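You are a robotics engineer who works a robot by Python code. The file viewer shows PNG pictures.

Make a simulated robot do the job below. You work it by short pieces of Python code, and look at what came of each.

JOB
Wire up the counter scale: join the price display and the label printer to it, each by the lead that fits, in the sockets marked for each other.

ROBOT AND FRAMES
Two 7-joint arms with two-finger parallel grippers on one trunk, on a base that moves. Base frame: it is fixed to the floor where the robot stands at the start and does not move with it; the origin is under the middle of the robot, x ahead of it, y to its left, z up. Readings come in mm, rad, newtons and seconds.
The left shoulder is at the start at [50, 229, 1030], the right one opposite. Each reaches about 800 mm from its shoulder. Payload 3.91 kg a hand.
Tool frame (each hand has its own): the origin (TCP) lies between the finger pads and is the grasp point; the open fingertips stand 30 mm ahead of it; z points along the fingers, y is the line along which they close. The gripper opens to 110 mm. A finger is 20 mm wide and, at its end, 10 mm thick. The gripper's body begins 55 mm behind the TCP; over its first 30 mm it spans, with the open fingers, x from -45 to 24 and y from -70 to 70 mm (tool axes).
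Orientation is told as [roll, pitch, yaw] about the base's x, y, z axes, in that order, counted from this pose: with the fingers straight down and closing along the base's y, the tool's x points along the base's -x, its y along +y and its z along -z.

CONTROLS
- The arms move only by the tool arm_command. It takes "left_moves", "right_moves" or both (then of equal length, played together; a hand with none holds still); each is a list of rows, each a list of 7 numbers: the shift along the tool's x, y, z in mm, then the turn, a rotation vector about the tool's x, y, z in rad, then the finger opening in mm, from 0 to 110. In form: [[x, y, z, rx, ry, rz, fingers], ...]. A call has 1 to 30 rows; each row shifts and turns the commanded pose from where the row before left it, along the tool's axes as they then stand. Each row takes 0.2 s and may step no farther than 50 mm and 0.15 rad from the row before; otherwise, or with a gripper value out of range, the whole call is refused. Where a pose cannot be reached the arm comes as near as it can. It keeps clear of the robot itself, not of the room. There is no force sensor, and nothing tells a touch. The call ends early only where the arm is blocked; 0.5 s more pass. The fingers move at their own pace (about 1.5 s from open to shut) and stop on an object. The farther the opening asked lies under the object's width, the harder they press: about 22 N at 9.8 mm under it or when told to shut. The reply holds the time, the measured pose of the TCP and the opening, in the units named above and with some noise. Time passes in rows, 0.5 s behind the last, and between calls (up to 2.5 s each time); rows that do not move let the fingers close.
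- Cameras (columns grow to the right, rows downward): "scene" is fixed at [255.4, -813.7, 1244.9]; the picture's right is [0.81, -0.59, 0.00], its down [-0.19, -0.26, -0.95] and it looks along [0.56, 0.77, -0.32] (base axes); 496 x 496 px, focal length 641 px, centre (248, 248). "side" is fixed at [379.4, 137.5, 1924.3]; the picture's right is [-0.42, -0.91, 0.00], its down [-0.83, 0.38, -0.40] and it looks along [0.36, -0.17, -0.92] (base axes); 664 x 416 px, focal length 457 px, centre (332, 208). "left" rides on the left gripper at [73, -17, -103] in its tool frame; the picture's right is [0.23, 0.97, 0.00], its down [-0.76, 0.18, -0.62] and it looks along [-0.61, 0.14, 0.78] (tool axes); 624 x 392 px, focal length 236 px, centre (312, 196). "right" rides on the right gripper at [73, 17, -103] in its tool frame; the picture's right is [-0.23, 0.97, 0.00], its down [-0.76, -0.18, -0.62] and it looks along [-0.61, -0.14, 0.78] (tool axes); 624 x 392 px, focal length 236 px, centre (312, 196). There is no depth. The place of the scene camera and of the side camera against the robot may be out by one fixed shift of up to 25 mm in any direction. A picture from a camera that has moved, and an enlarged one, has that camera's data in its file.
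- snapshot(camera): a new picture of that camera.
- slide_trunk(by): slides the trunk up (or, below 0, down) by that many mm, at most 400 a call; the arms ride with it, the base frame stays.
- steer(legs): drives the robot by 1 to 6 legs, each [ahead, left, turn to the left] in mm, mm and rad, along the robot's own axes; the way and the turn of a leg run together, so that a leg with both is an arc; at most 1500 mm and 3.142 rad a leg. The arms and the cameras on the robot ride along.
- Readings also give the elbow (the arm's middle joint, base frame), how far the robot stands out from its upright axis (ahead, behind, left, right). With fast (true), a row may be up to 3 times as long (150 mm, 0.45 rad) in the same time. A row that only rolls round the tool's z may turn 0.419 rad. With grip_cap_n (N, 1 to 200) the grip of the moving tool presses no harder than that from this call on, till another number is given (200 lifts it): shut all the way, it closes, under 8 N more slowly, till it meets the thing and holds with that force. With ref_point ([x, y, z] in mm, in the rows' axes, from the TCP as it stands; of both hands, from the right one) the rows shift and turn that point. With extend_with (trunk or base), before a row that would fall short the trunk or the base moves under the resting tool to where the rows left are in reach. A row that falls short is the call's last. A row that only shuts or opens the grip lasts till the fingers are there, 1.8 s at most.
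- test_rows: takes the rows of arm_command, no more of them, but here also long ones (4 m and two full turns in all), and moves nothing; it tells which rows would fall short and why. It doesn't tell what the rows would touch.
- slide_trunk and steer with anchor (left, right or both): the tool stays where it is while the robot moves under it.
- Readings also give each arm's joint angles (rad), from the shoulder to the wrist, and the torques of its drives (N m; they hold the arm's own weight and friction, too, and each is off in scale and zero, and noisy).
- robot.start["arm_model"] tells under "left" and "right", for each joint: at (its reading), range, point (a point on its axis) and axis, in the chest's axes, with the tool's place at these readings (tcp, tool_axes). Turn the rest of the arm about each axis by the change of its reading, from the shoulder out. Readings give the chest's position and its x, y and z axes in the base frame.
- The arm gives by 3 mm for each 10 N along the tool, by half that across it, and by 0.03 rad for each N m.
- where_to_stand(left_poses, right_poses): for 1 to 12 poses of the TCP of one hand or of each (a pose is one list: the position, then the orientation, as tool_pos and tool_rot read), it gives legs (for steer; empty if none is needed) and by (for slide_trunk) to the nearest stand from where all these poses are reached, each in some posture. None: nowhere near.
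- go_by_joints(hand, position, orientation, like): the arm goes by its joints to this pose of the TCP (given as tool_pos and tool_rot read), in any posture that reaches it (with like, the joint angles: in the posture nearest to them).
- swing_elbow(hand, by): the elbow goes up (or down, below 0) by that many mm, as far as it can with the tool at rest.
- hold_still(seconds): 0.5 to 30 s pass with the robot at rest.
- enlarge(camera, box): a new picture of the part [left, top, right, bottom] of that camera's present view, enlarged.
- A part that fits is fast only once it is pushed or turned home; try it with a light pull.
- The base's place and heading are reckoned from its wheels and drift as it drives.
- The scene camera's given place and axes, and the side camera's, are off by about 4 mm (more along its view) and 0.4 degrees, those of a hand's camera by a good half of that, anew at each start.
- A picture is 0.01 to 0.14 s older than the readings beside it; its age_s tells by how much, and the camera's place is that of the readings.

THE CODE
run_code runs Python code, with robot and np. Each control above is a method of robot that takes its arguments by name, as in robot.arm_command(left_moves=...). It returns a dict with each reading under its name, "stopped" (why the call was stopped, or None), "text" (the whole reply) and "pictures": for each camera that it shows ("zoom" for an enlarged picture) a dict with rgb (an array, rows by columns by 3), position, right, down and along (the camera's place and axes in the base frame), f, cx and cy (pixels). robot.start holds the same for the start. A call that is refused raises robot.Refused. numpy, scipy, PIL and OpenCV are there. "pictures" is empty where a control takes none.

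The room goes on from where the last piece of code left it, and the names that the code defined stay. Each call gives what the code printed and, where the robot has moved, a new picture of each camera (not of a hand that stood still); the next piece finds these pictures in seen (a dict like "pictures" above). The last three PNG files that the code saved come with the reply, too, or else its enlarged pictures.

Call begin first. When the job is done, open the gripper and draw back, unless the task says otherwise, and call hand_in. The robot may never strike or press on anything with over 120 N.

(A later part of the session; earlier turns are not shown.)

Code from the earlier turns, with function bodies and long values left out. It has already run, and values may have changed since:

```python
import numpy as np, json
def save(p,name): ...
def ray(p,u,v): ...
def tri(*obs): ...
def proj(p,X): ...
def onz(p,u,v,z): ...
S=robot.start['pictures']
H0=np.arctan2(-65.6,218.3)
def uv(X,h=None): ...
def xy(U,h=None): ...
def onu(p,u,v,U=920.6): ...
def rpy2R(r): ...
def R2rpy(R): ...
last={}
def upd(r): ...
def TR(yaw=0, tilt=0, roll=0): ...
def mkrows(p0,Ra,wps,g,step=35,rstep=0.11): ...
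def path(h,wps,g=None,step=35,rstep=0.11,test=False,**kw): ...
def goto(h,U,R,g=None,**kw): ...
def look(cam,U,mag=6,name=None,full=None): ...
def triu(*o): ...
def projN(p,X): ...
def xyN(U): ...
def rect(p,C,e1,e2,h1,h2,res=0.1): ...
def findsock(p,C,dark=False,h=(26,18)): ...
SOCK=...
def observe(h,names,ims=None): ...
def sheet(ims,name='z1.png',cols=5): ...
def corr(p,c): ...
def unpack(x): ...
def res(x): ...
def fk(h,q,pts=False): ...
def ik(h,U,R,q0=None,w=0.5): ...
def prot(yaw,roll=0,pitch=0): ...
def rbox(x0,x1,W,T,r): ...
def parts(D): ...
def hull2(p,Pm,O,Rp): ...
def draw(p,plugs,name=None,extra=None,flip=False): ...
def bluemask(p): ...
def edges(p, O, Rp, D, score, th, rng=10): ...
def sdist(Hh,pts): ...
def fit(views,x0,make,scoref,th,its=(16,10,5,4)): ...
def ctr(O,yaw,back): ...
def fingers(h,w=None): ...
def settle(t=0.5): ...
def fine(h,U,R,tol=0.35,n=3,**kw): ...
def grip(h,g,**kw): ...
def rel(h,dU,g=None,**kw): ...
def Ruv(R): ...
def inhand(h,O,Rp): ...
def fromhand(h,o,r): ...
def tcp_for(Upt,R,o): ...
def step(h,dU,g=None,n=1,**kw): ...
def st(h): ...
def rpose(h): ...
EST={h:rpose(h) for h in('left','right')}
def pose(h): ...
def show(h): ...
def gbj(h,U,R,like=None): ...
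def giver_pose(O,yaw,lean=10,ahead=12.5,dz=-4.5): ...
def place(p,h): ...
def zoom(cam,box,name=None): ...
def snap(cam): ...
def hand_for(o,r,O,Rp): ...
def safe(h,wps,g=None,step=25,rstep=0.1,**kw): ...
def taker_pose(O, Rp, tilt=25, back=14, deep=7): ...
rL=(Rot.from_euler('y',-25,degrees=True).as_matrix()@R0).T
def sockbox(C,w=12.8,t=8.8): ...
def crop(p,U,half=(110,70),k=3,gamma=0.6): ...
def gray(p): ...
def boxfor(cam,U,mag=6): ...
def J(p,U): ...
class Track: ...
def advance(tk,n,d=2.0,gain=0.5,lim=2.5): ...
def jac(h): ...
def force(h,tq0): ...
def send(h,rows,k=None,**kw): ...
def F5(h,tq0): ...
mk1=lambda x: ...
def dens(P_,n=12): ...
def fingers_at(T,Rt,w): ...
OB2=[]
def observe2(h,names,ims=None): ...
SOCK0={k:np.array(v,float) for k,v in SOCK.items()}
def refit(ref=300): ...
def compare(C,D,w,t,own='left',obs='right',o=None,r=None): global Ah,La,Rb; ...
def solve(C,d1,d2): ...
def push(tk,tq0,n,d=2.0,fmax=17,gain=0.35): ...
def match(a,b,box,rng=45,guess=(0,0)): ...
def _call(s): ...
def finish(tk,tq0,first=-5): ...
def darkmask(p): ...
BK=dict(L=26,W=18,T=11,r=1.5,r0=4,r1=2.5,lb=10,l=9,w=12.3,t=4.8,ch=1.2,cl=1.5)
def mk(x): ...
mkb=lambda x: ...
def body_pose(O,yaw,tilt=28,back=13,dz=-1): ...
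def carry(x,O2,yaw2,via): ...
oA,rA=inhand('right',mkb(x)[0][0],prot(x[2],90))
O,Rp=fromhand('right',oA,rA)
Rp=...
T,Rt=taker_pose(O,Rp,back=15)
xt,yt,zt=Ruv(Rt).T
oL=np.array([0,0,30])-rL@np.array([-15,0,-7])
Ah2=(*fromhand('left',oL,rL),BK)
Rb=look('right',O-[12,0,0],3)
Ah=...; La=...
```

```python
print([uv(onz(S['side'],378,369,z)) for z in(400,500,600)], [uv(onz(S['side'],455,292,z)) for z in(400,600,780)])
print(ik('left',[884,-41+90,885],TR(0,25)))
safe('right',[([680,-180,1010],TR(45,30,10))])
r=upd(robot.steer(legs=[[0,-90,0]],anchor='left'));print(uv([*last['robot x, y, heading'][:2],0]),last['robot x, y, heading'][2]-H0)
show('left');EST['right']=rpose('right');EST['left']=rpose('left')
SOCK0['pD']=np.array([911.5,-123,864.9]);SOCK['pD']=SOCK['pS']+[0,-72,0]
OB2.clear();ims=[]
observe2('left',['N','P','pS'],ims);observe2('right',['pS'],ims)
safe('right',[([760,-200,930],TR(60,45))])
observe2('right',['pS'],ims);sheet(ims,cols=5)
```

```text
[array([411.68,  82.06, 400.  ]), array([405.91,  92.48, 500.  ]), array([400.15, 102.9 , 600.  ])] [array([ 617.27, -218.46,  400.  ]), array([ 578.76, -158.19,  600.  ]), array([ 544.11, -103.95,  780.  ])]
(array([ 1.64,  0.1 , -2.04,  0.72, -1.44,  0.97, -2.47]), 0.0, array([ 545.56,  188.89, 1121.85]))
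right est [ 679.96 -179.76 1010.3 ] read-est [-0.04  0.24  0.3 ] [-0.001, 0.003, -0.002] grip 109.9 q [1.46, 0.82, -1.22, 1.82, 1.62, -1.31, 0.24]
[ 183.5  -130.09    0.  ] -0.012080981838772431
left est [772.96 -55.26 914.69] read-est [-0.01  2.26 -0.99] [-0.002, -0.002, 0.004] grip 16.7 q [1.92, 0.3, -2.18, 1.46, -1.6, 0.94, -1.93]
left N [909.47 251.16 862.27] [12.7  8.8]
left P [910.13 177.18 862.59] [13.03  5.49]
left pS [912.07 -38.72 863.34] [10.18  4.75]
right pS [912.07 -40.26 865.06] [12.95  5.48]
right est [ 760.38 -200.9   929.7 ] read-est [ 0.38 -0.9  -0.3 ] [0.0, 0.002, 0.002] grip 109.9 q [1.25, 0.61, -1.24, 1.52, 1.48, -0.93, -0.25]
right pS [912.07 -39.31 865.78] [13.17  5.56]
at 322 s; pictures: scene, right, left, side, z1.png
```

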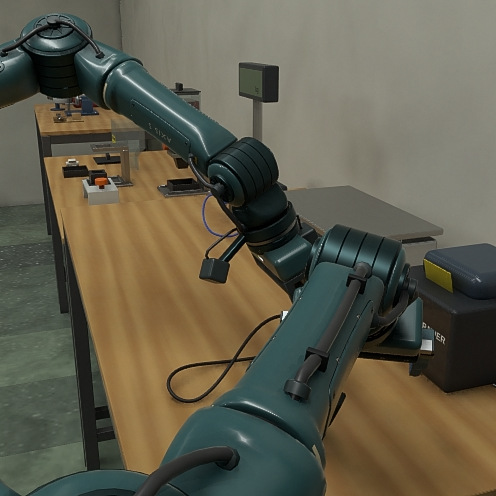

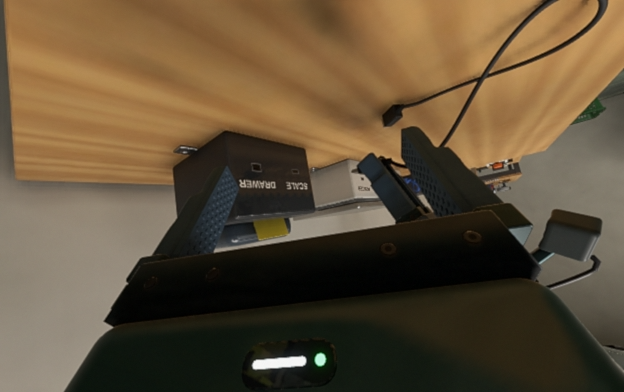

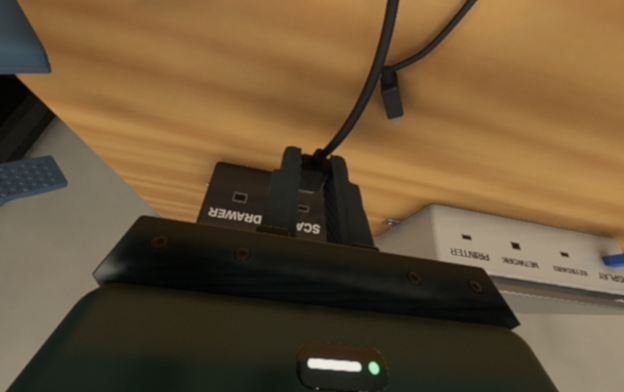

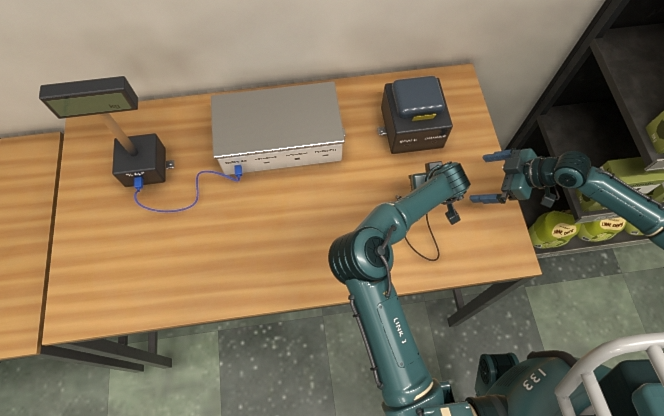

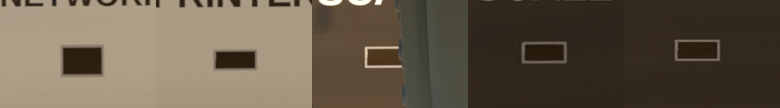

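```python
C=np.array([912.0,-40.3,864.0])
oL=oL+rL@np.array([1.0,0,0])
safe('left',[hand_for(oL,rL,C+[-60,0,12],prot(0.4,0)),hand_for(oL,rL,C+[-16,0,0],prot(0.4,0))],step=12)
safe('right',[([803,-178,888],TR(68,45))],step=15);settle()
def compare(C,D,w,t,own='left',obs='right',gam=0.55):
    global La,Rb,Ah
    Ah=(*fromhand(own,oL,rL),D);print('model rel',C-Ah[0])
    La=crop(look(own,C-[9,0,0],6),C-[8,0,0],(156,98),2,gam);Rb=crop(look(obs,C-[14,0,0],6),C-[10,0,0],(78,49),4,gam)
    sheet([La['rgb'],draw(La,[Ah],None,[sockbox(C,w,t)])],'z1.png',1)
    sheet([Rb['rgb'],draw(Rb,[Ah],None,[sockbox(C,w,t)])],'z2.png',1)
compare(C,BK,13.1,5.55)
Rw=look('right',C-[25,0,0],6);draw(Rw,[Ah],'z3.png',flip=True);
```

```text
left est [867.15 -40.4  884.14] read-est [-0.17  0.1  -0.04] [-0.001, -0.002, 0.0] grip 16.7 q [1.69, 0.14, -2.09, 0.87, -1.47, 0.94, -2.35]
right est [ 802.84 -177.13  888.05] read-est [-0.16  0.87  0.05] [-0.001, 0.001, -0.001] grip 109.9 q [1.21, 0.4, -1.2, 1.15, 1.62, -0.96, -0.65]
model rel [16.13 -0.08 -0.02]
at 326 s; pictures: scene, right, left, side, z1.png, z2.png, z3.png
```

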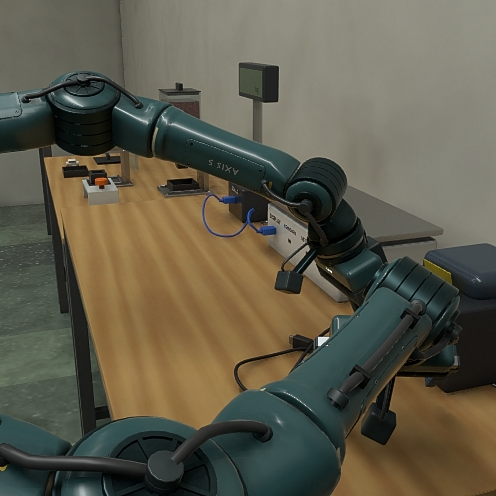

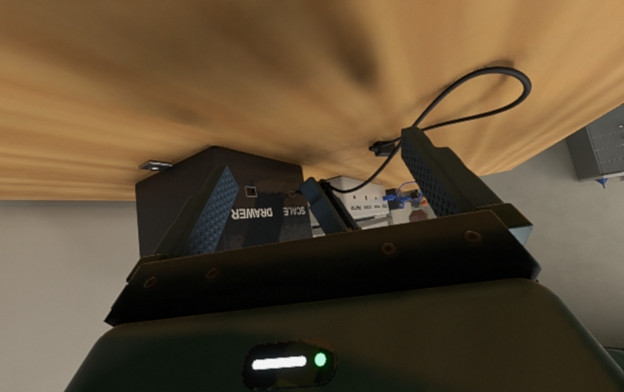

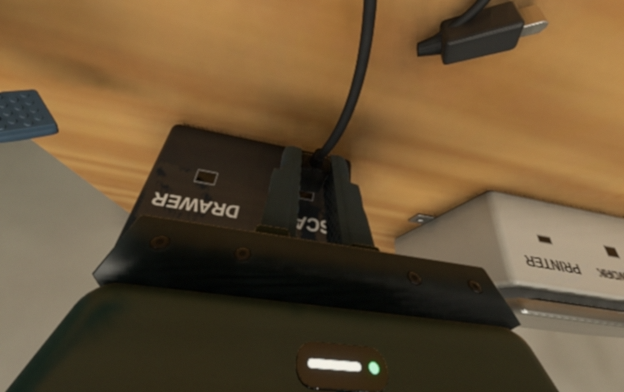

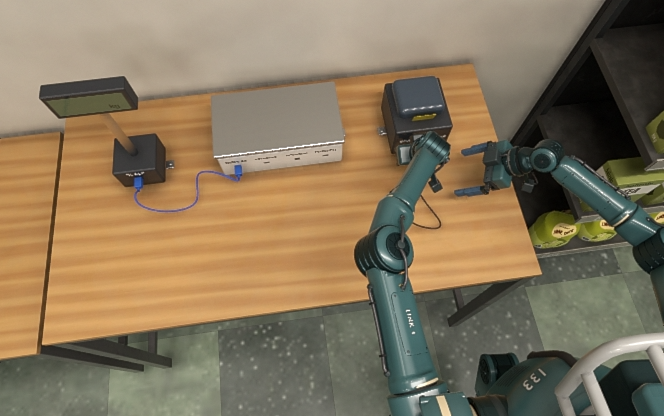

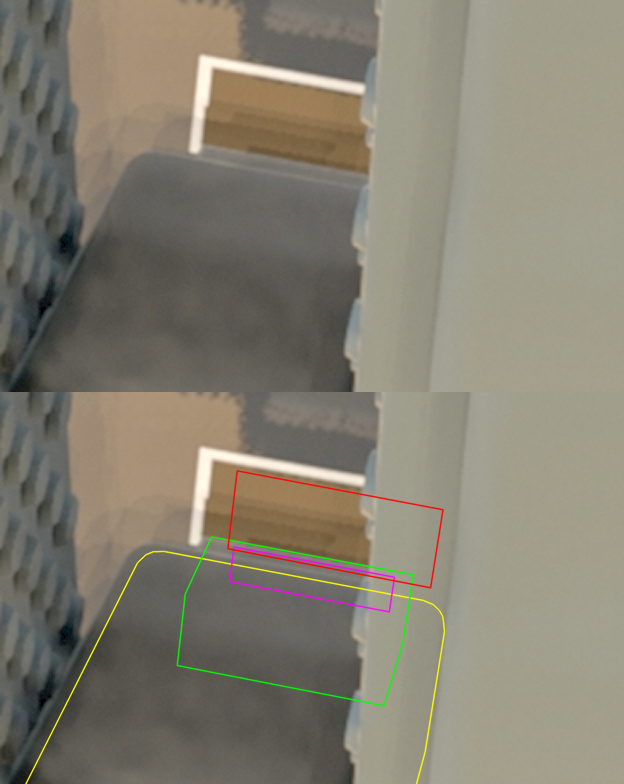

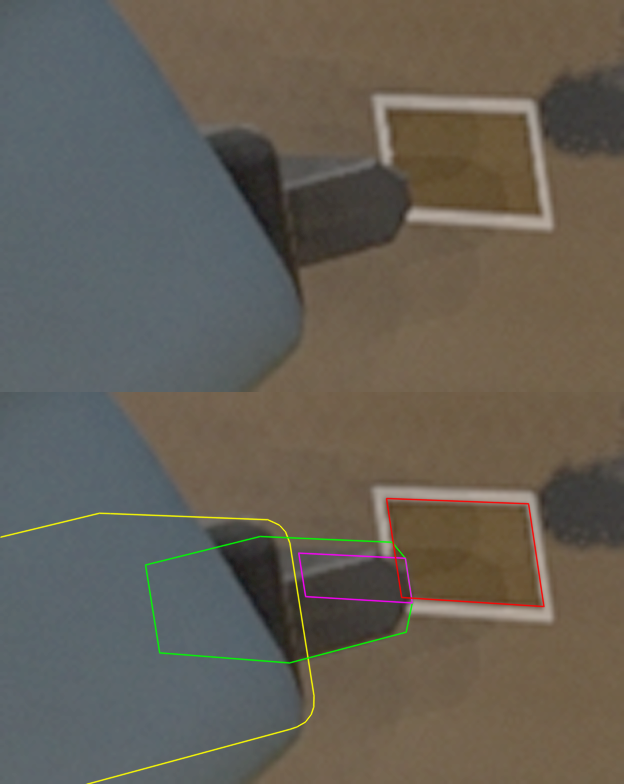

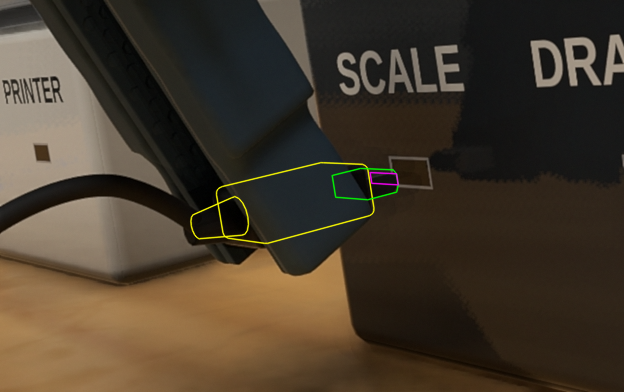

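```python
rel0=solve(C,[-22,-4],[12,-1]);print(rel0)
tk=Track(C,rel0,'left','right',C+[0,8,20],C+[0,-14,20],Ah[0]+[-25,-19,12],(30,24),(35,25),(48,40));tk.show('z3.png')
tk();tqs=[last['left_joint torques']]
step('left',[2.5,rel0[1],rel0[2]],k=0);r=tk();tqs.append(last['left_joint torques'])
for i in range(3):
    if max(abs(r[1]),abs(r[2]))>0.3 or r[0]>13: step('left',[0.7,0.6*r[1],0.6*r[2]],k=0);r=tk();tqs.append(last['left_joint torques'])
tq0=np.mean(tqs,0)
compare(C,BK,13.1,5.55)
```

```text
corr [ 1.72  1.53 -0.56] res [ 1.74 -4.56 -1.45  3.93]
[17.85  1.45 -0.58]
rel [17.85  1.45 -0.59] res 0.0 (1.0, 1.0, 1.0) drift [-0.  0.]
rel [15.42 -0.56  0.38] res 0.5 (0.99, 0.99, 0.86) drift [ 1.01 -0.25]
rel [14.3  -0.38  0.31] res 0.2 (0.99, 0.99, 0.85) drift [ 1.12 -0.42]
rel [13.28 -0.14 -0.7 ] res 0.2 (0.99, 0.99, 0.85) drift [ 0.97 -0.22]
rel [12.27  0.1   0.46] res 0.1 (0.99, 0.99, 0.85) drift [ 0.86 -0.06]
model rel [11.53 -0.88  0.57]
at 328 s; pictures: scene, left, side, z3.png, z1.png, z2.png
```

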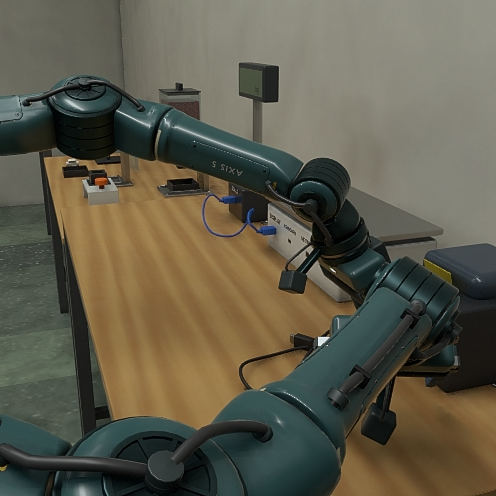

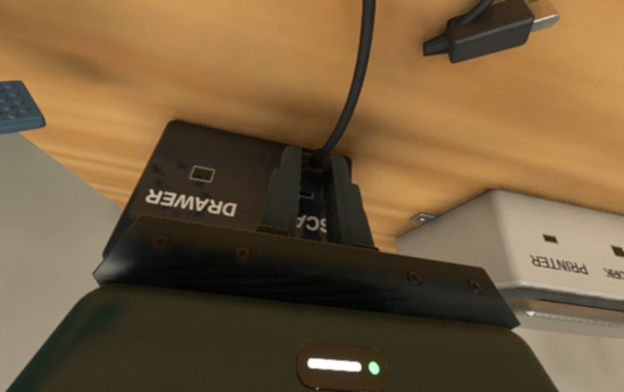

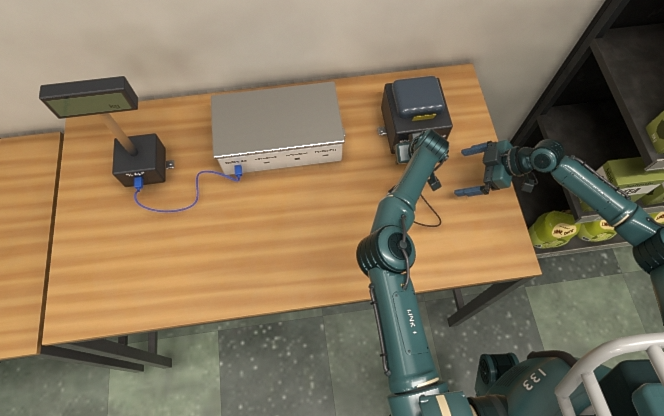

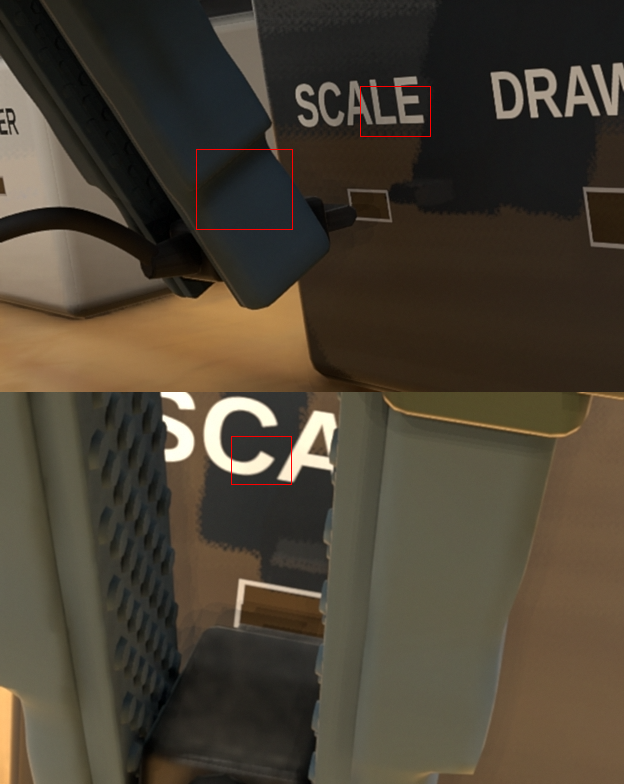

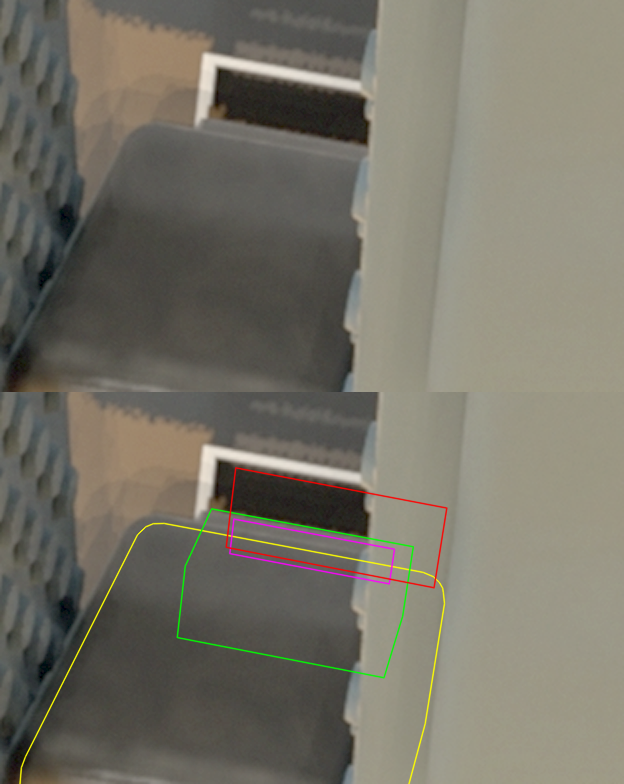

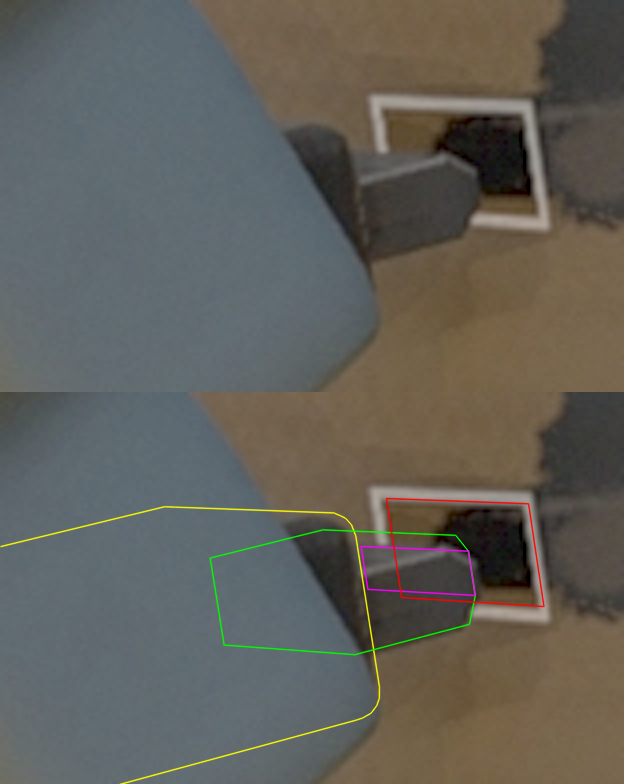

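```python
def push(tk,tq0,n,d=1.8,fmax=17,gain=0.35,mouth=6.5):
    for i in range(n):
        r=tk.now.copy();g=gain if r[0]>mouth else 0
        step(tk.own,[d,np.clip(g*r[1],-.4,.4),np.clip(g*r[2],-.4,.4)],k=0);r2=tk();F=F5(tk.own,tq0);print('   moved',round(r[0]-r2[0],2),'F',F)
        if F[0]>fmax or (F[0]>8 and r2[0]>mouth): break
push(tk,tq0,5);tk.pic('z1.png')
```

```text
rel [11.31  0.43  0.63] res 0.4 (0.99, 0.99, 0.84) drift [ 0.82 -0.23]
   moved 0.96 F [ 2.12 -0.82 -0.94]
rel [ 9.19  0.26 -0.12] res 0.6 (0.99, 0.99, 0.83) drift [-0.26 -1.14]
   moved 2.12 F [-6.43  2.35  1.68]
rel [ 8.66  0.14 -0.33] res 0.2 (0.99, 0.99, 0.83) drift [ 0.04 -0.91]
   moved 0.52 F [ 0.38  0.47 -0.65]
rel [ 7.01 -0.03 -0.35] res 0.2 (0.98, 0.98, 0.81) drift [-0.8  -1.81]
   moved 1.65 F [-1.6   2.87  1.75]
rel [ 6.02  0.21 -0.38] res 0.2 (0.98, 0.98, 0.8) drift [-1.27 -2.27]
   moved 1.0 F [ 4.54  1.04 -0.03]
at 331 s; pictures: scene, left, side, z1.png
```

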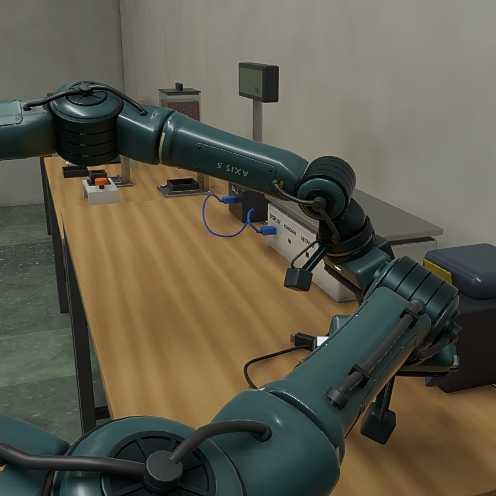

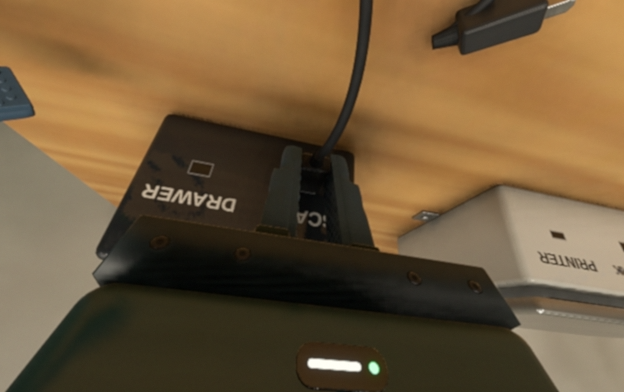

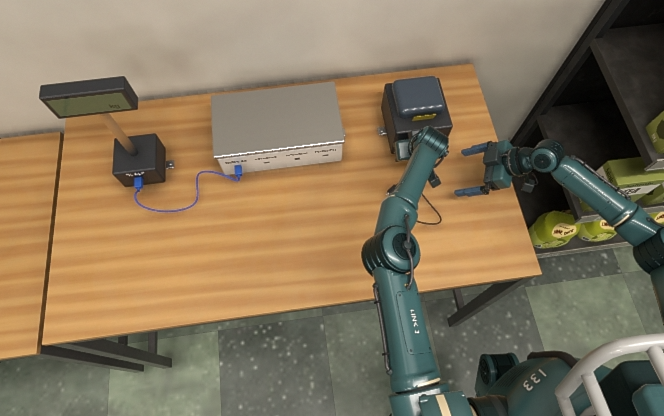

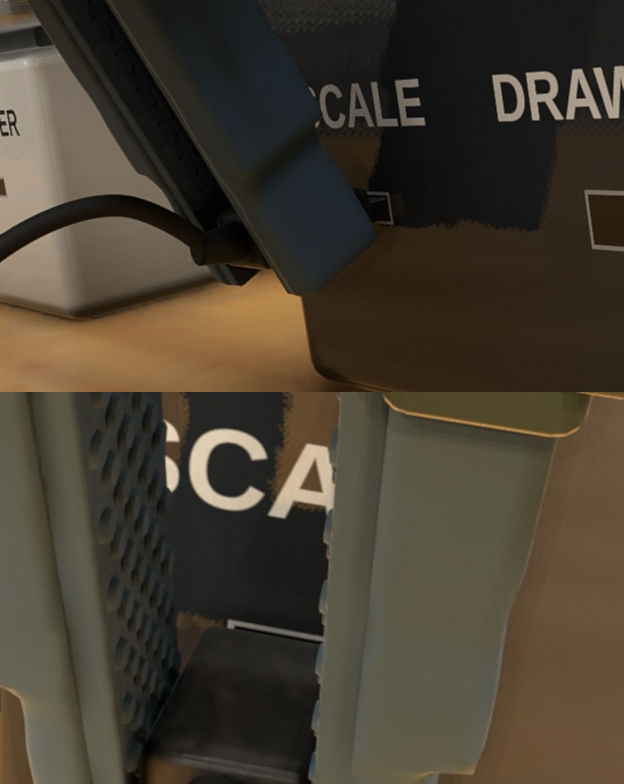

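```python
push(tk,tq0,7,fmax=16);tk.pic('z1.png')
```

```text
rel [ 5.46  0.2  -0.45] res 0.0 (0.98, 0.98, 0.79) drift [-1.61 -2.98]
   moved 0.55 F [ 7.14  1.09 -0.06]
rel [ 2.63  0.28 -0.33] res 1.2 (0.97, 0.98, 0.75) drift [-0.76 -3.27]
   moved 2.83 F [ 6.71  0.54 -1.36]
rel [ 1.53  0.42 -0.47] res 3.1 (0.96, 0.98, 0.7) drift [-0.45 -2.76]
   moved 1.1 F [ 8.41  0.24 -2.23]
rel [ 1.29  0.51 -0.53] res 4.4 (0.96, 0.98, 0.63) drift [-1.25 -3.07]
   moved 0.24 F [10.91 -1.13 -1.43]
rel [ 1.26  0.51 -0.55] res 4.1 (0.96, 0.98, 0.63) drift [-3.96 -6.2 ]
   moved 0.03 F [14.36 -0.42 -2.43]
rel [ 1.11  0.63 -0.41] res 4.7 (0.96, 0.98, 0.6) drift [-5.92 -7.28]
   moved 0.16 F [19.02 -1.31 -2.02]
at 334 s; pictures: scene, left, side, z1.png
```

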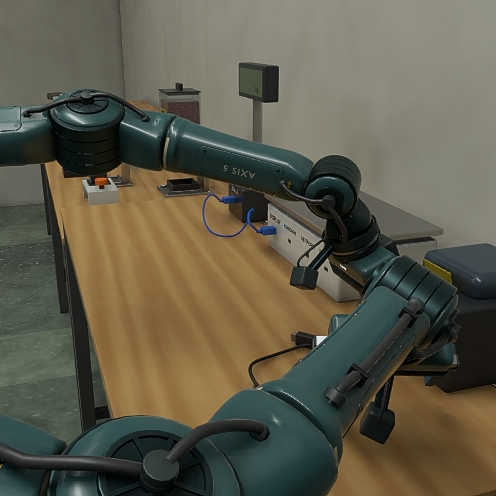

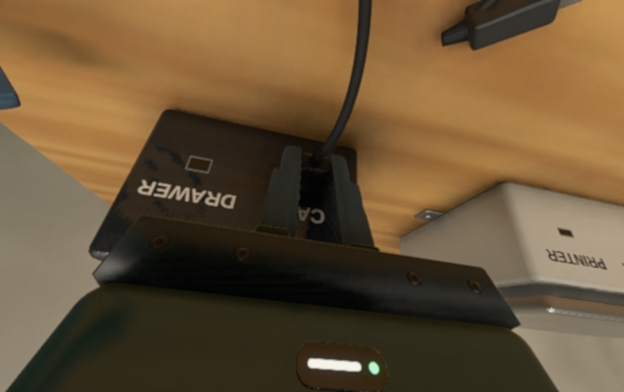

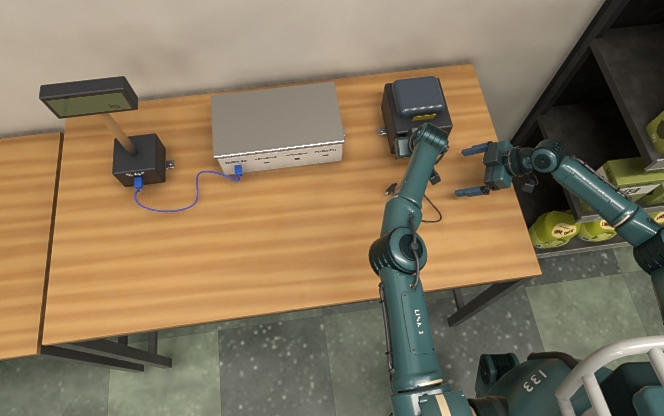

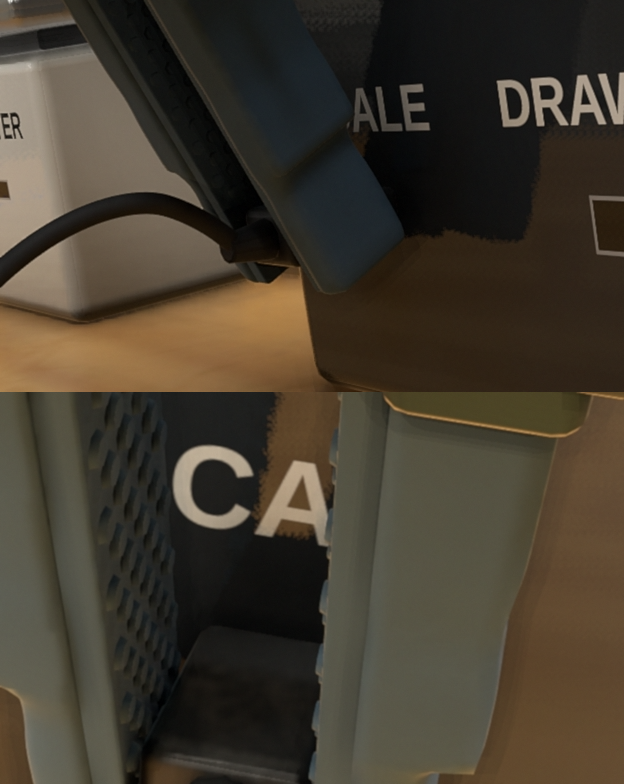

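```python
before=tk.now[0]
if finish(tk,tq0)<before+1.0:
    grip('left',32)
    step('left',[-2,0,40],n=5);step('left',[-25,0,35],n=3);show('left');settle()
Rb=crop(look('right',C-[15,0,0],6),C-[15,0,0],(156,98),2,0.5);draw(Rb,[],'z1.png')
La=crop(look('left',C-[10,0,0],6),C-[10,0,0],(208,130),1.5,0.5);draw(La,[],'z2.png')
draw(Rb,[(C,prot(0.4,0),BK)],'z3.png',[sockbox(C,13.1,5.55)]);
```

```text
rel [ 1.33  0.58 -0.38] res 4.4 (0.96, 0.97, 0.63) drift [ 1.59 -2.52]
   -5 F [1.32 1.93 1.72]
rel [ 1.28  0.52 -0.33] res 4.1 (0.96, 0.98, 0.64) drift [ 1.73 -1.3 ]
   -1.5 F [-2.21  2.97  1.76]
rel [ 1.28  0.49 -0.24] res 4.6 (0.96, 0.98, 0.66) drift [ 1.93 -1.38]
   -1 F [-5.2   4.6   1.12]
rel [ 1.24  0.59 -0.35] res 4.5 (0.96, 0.98, 0.62) drift [-3.87 -5.28]
   F [13.96  0.48 -2.33]
rel [ 1.26  0.52 -0.35] res 4.1 (0.96, 0.98, 0.64) drift [ 0.93 -2.31]
   F [ 8.12  1.77 -2.94]
left est [886.15 -39.28 883.65] read-est [ 1.86  0.92 -0.95] [-0.001, 0.005, -0.001] grip 31.9 q [1.63, 0.08, -2.05, 0.67, -1.42, 0.97, -2.48]
left est [859.   -38.77 959.17] read-est [-0.91  0.61  0.73] [-0.001, 0.001, -0.001] grip 31.9 q [1.82, 0.19, -2.03, 0.96, -1.44, 1.06, -2.35]
at 340 s; pictures: scene, left, side, z1.png, z2.png, z3.png
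```

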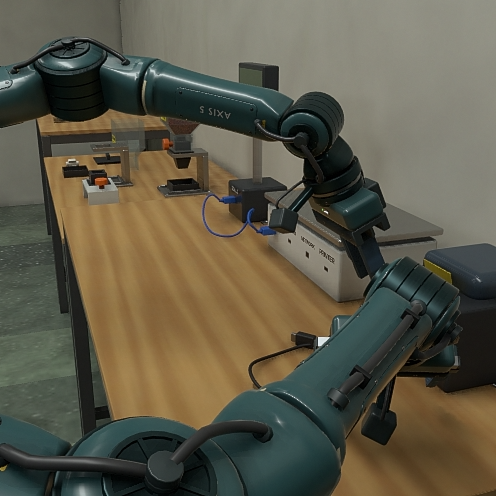

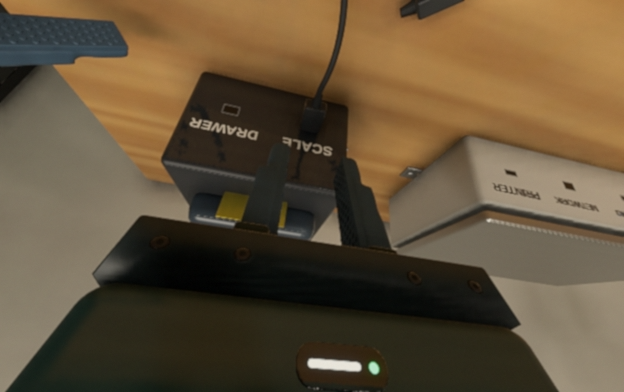

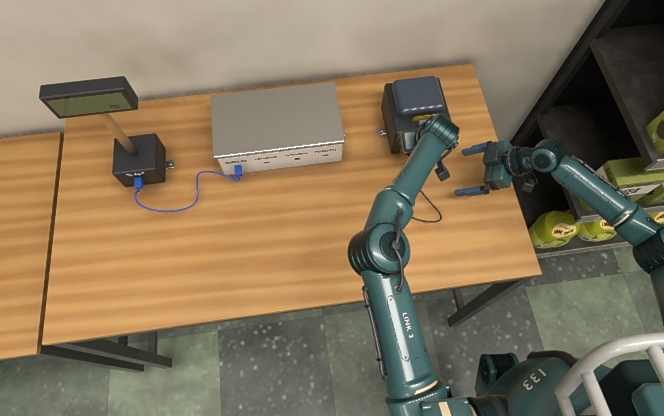

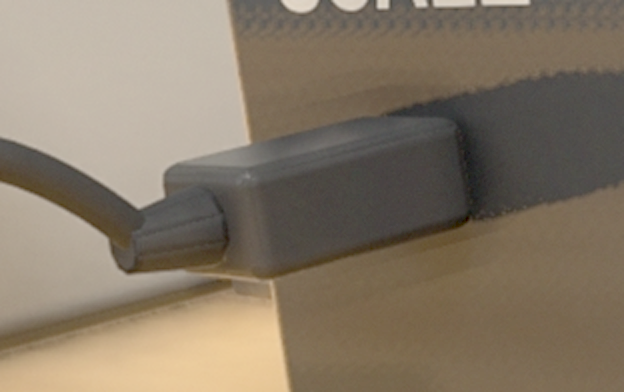

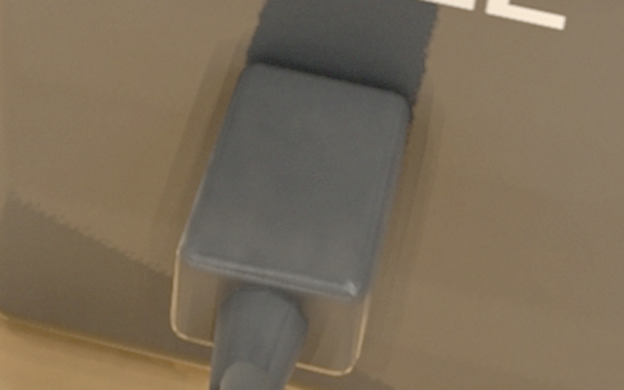

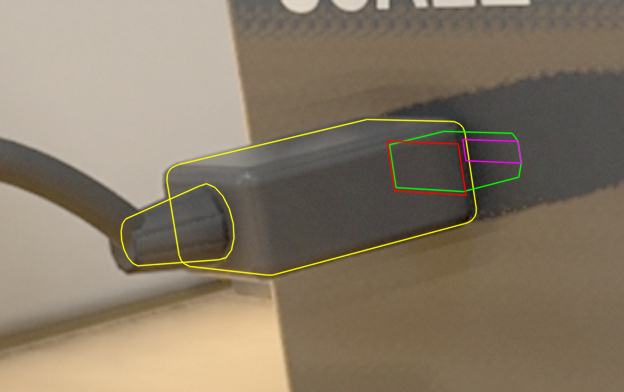

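```python
safe('right',[([760,-210,970],TR(68,40)),([650,-250,1040],TR(45,25))],g=24)
safe('left',[([810,0,1000],TR(0,20)),([790,70,960],TR(0,5))],g=60);settle()
La=look('left',[790,40,829],2.5,'z1.png');Rb=look('right',[790,40,829],4,'z2.png')
zoom('scene',[230,300,410,420],'z3.png');
```

```text
right est [ 650.36 -250.26 1040.05] read-est [ 0.36 -0.26  0.05] [0.002, -0.003, -0.002] grip 23.7 q [1.6, 0.76, -1.26, 1.93, 1.53, -1.46, 0.39]
left est [790.85  69.38 959.25] read-est [ 0.85 -0.62 -0.75] [-0.001, 0.001, -0.002] grip 60.1 q [1.87, 0.45, -2.04, 1.09, -1.22, 1.34, -2.59]
at 345 s; pictures: scene, right, left, side, z1.png, z2.png, z3.png
```

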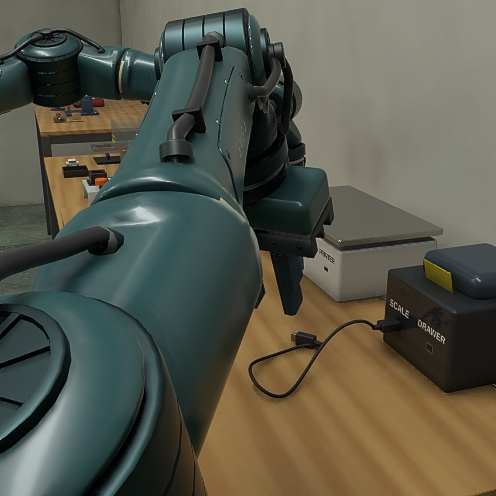

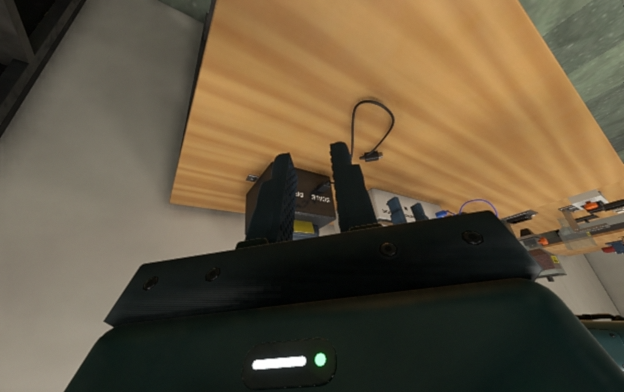

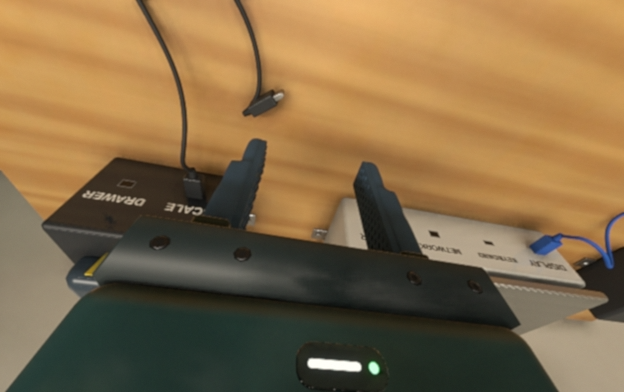

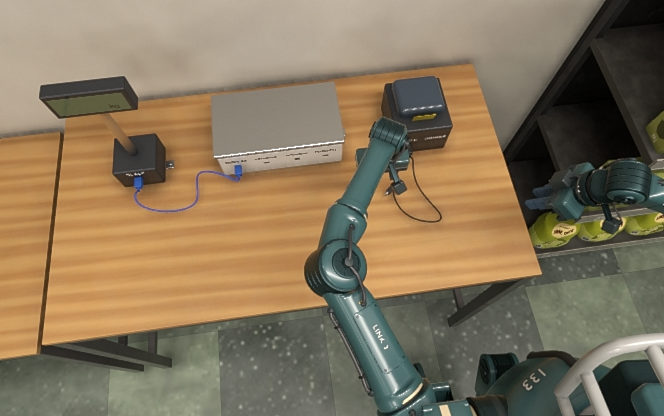

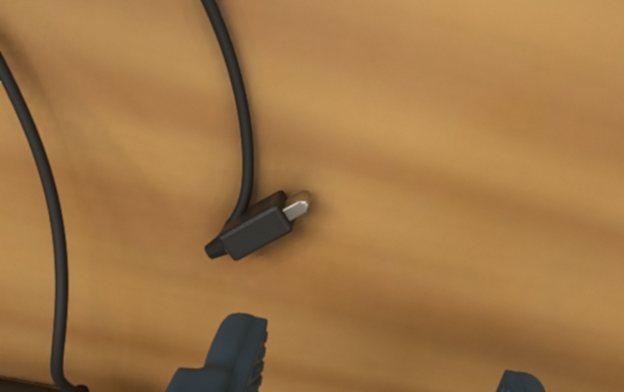

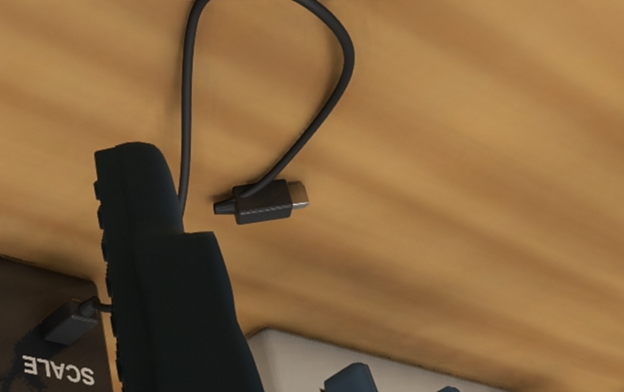

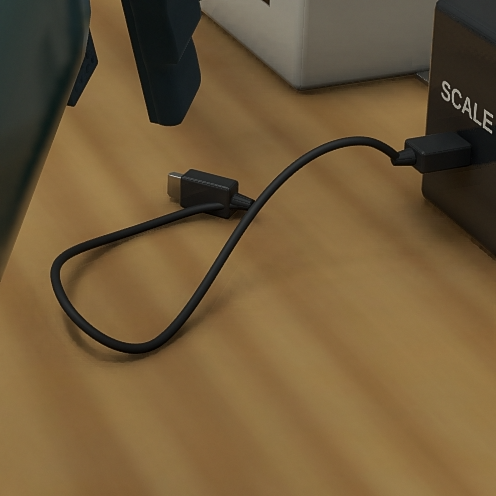

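```python
print(uv(onz(La,288,212,829)),uv(onz(La,228,243,829)))
a=uv(onz(La,286,210,829));b=uv(onz(La,228,241,829))
x=fit([La,Rb],[a[0],a[1],np.degrees(np.arctan2(*(a-b)[1::-1]))],mkb,darkmask,-25,its=(12,6,4));draw(La,mkb(x),'z1.png');draw(Rb,mkb(x),'z2.png')
safe('left',[([690,110,1040],TR(0,15))],g=31)
r=upd(robot.steer(legs=[[0,170,0]]));print(uv([*last['robot x, y, heading'][:2],0]),last['robot x, y, heading'][2]-H0)
EST['right']=rpose('right');EST['left']=rpose('left');show('left');show('right')
T,Rg=giver_pose(mkb(x)[0][0],x[2],ahead=11.5,dz=-5);print(T,ik('right',T,Rg))
```

```text
[798.15  32.03 829.  ] [815.79  10.27 829.  ]
fit [797.72  31.85 128.29] rms px 2.06 [[31], [26]]
left est [ 689.49  110.54 1039.75] read-est [-0.51  0.54 -0.25] [0.001, 0.0, 0.001] grip 31.2 q [2.21, 0.85, -2.06, 1.75, -1.37, 1.33, -2.31]
[185.09  32.44   0.  ] -0.005080981838772425
left est [ 690.04  280.24 1039.8 ] read-est [0. 0. 0.] [0.0, 0.0, 0.0] grip 31.2 q [2.2, 0.85, -2.06, 1.75, -1.36, 1.34, -2.31]
right est [ 652.23  -80.4  1040.3 ] read-est [0. 0. 0.] [0.0, 0.0, 0.0] grip 23.7 q [1.59, 0.75, -1.26, 1.93, 1.53, -1.46, 0.39]
[787.36  44.97 853.54] (array([ 1.45, -0.23, -1.6 ,  0.48,  1.35, -1.47, -1.51]), 0.02, array([ 527.8 , -108.48, 1073.76]))
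at 349 s; pictures: scene, right, left, side, z1.png, z2.png
```

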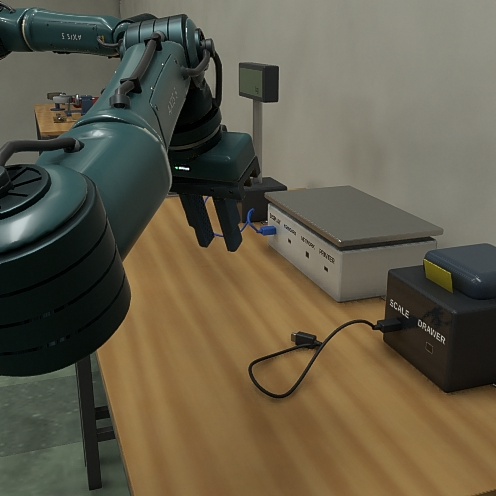

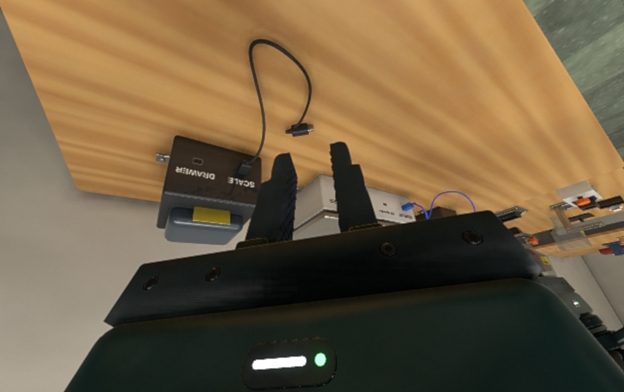

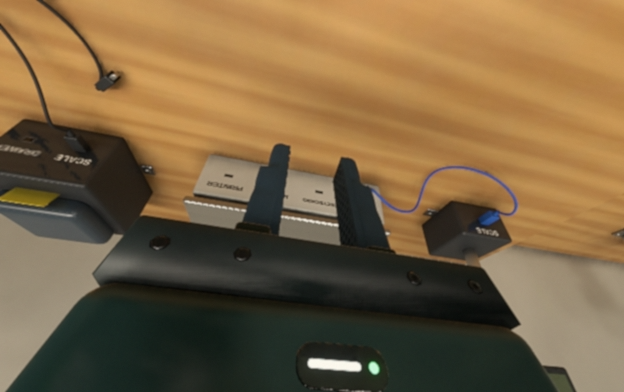

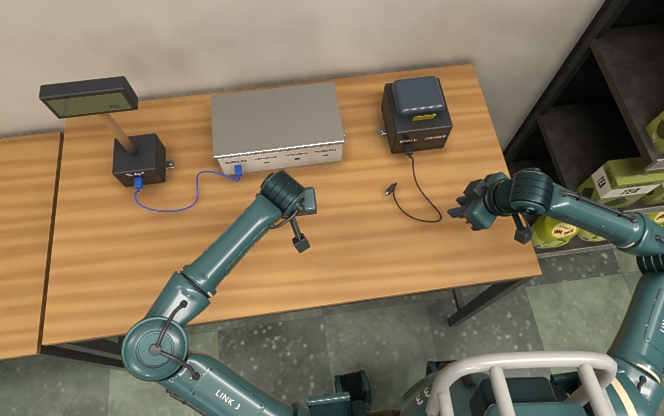

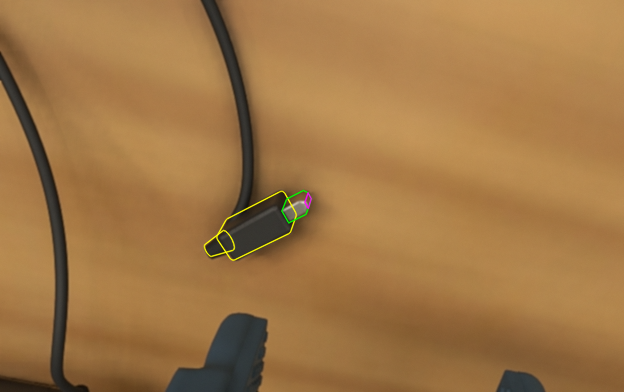

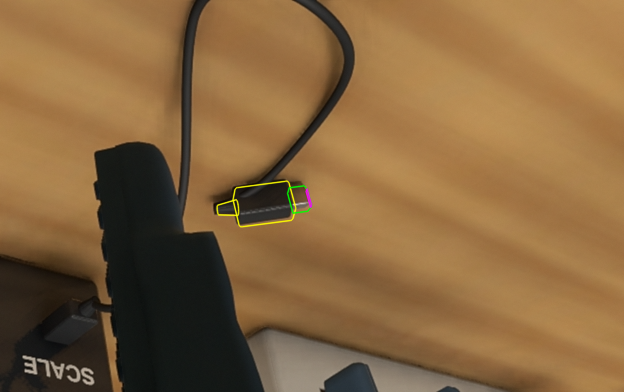

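```python
safe('right',[([730,0,960],TR(90,10)),(T+[0,0,30],Rg)],g=18,step=20);settle()
Rb=look('right',mkb(x)[0][0]+[4,-5,0],3.5);draw(Rb,mkb(x),'z1.png')
x=fit([Rb],x,mkb,darkmask,-25,its=(20,12,6,4));draw(Rb,mkb(x),'z2.png',fingers('right'));
```

```text
right est [787.85  44.92 882.72] read-est [ 0.49 -0.05 -0.82] [0.0, -0.001, 0.0] grip 17.9 q [1.5, -0.21, -1.58, 0.52, 1.36, -1.52, -1.5]
fit [797.02  29.19 131.  ] rms px 0.83 [[79]]
at 353 s; pictures: scene, right, side, z1.png, z2.png
```

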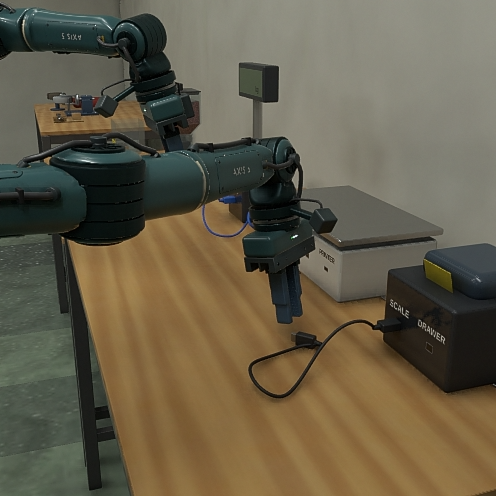

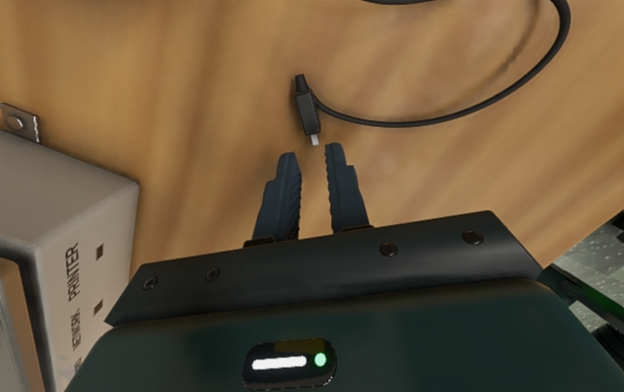

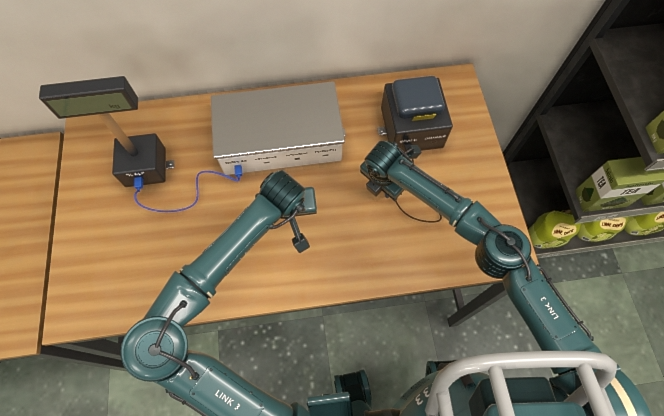

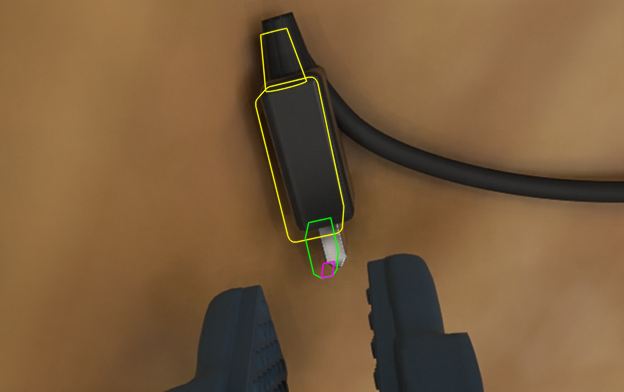

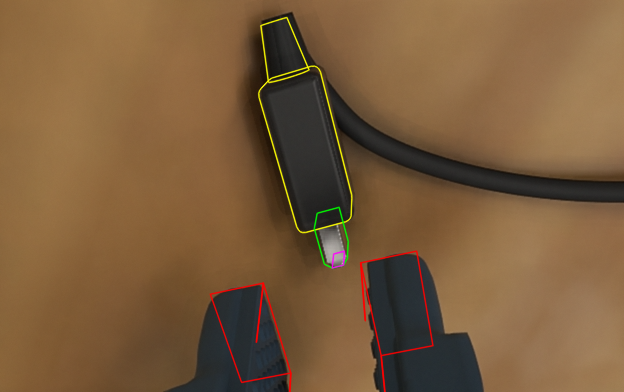

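```python
T,Rg=giver_pose(mkb(x)[0][0],x[2],ahead=11.2,dz=-5)
safe('right',[(T+[0,0,16],Rg),(T,Rg)],g=15,step=5);settle()
Rb=look('right',mkb(x)[0][0]+[2,-2,0],4);draw(Rb,mkb(x),'z1.png',fingers('right'))
zoom('scene',[265,300,335,370],'z2.png');
```

```text
right est [786.07  41.8  853.65] read-est [-0.41  0.5   0.25] [-0.003, -0.002, 0.0] grip 15.1 q [1.45, -0.18, -1.6, 0.58, 1.33, -1.48, -1.51]
at 355 s; pictures: scene, right, side, z1.png, z2.png
```

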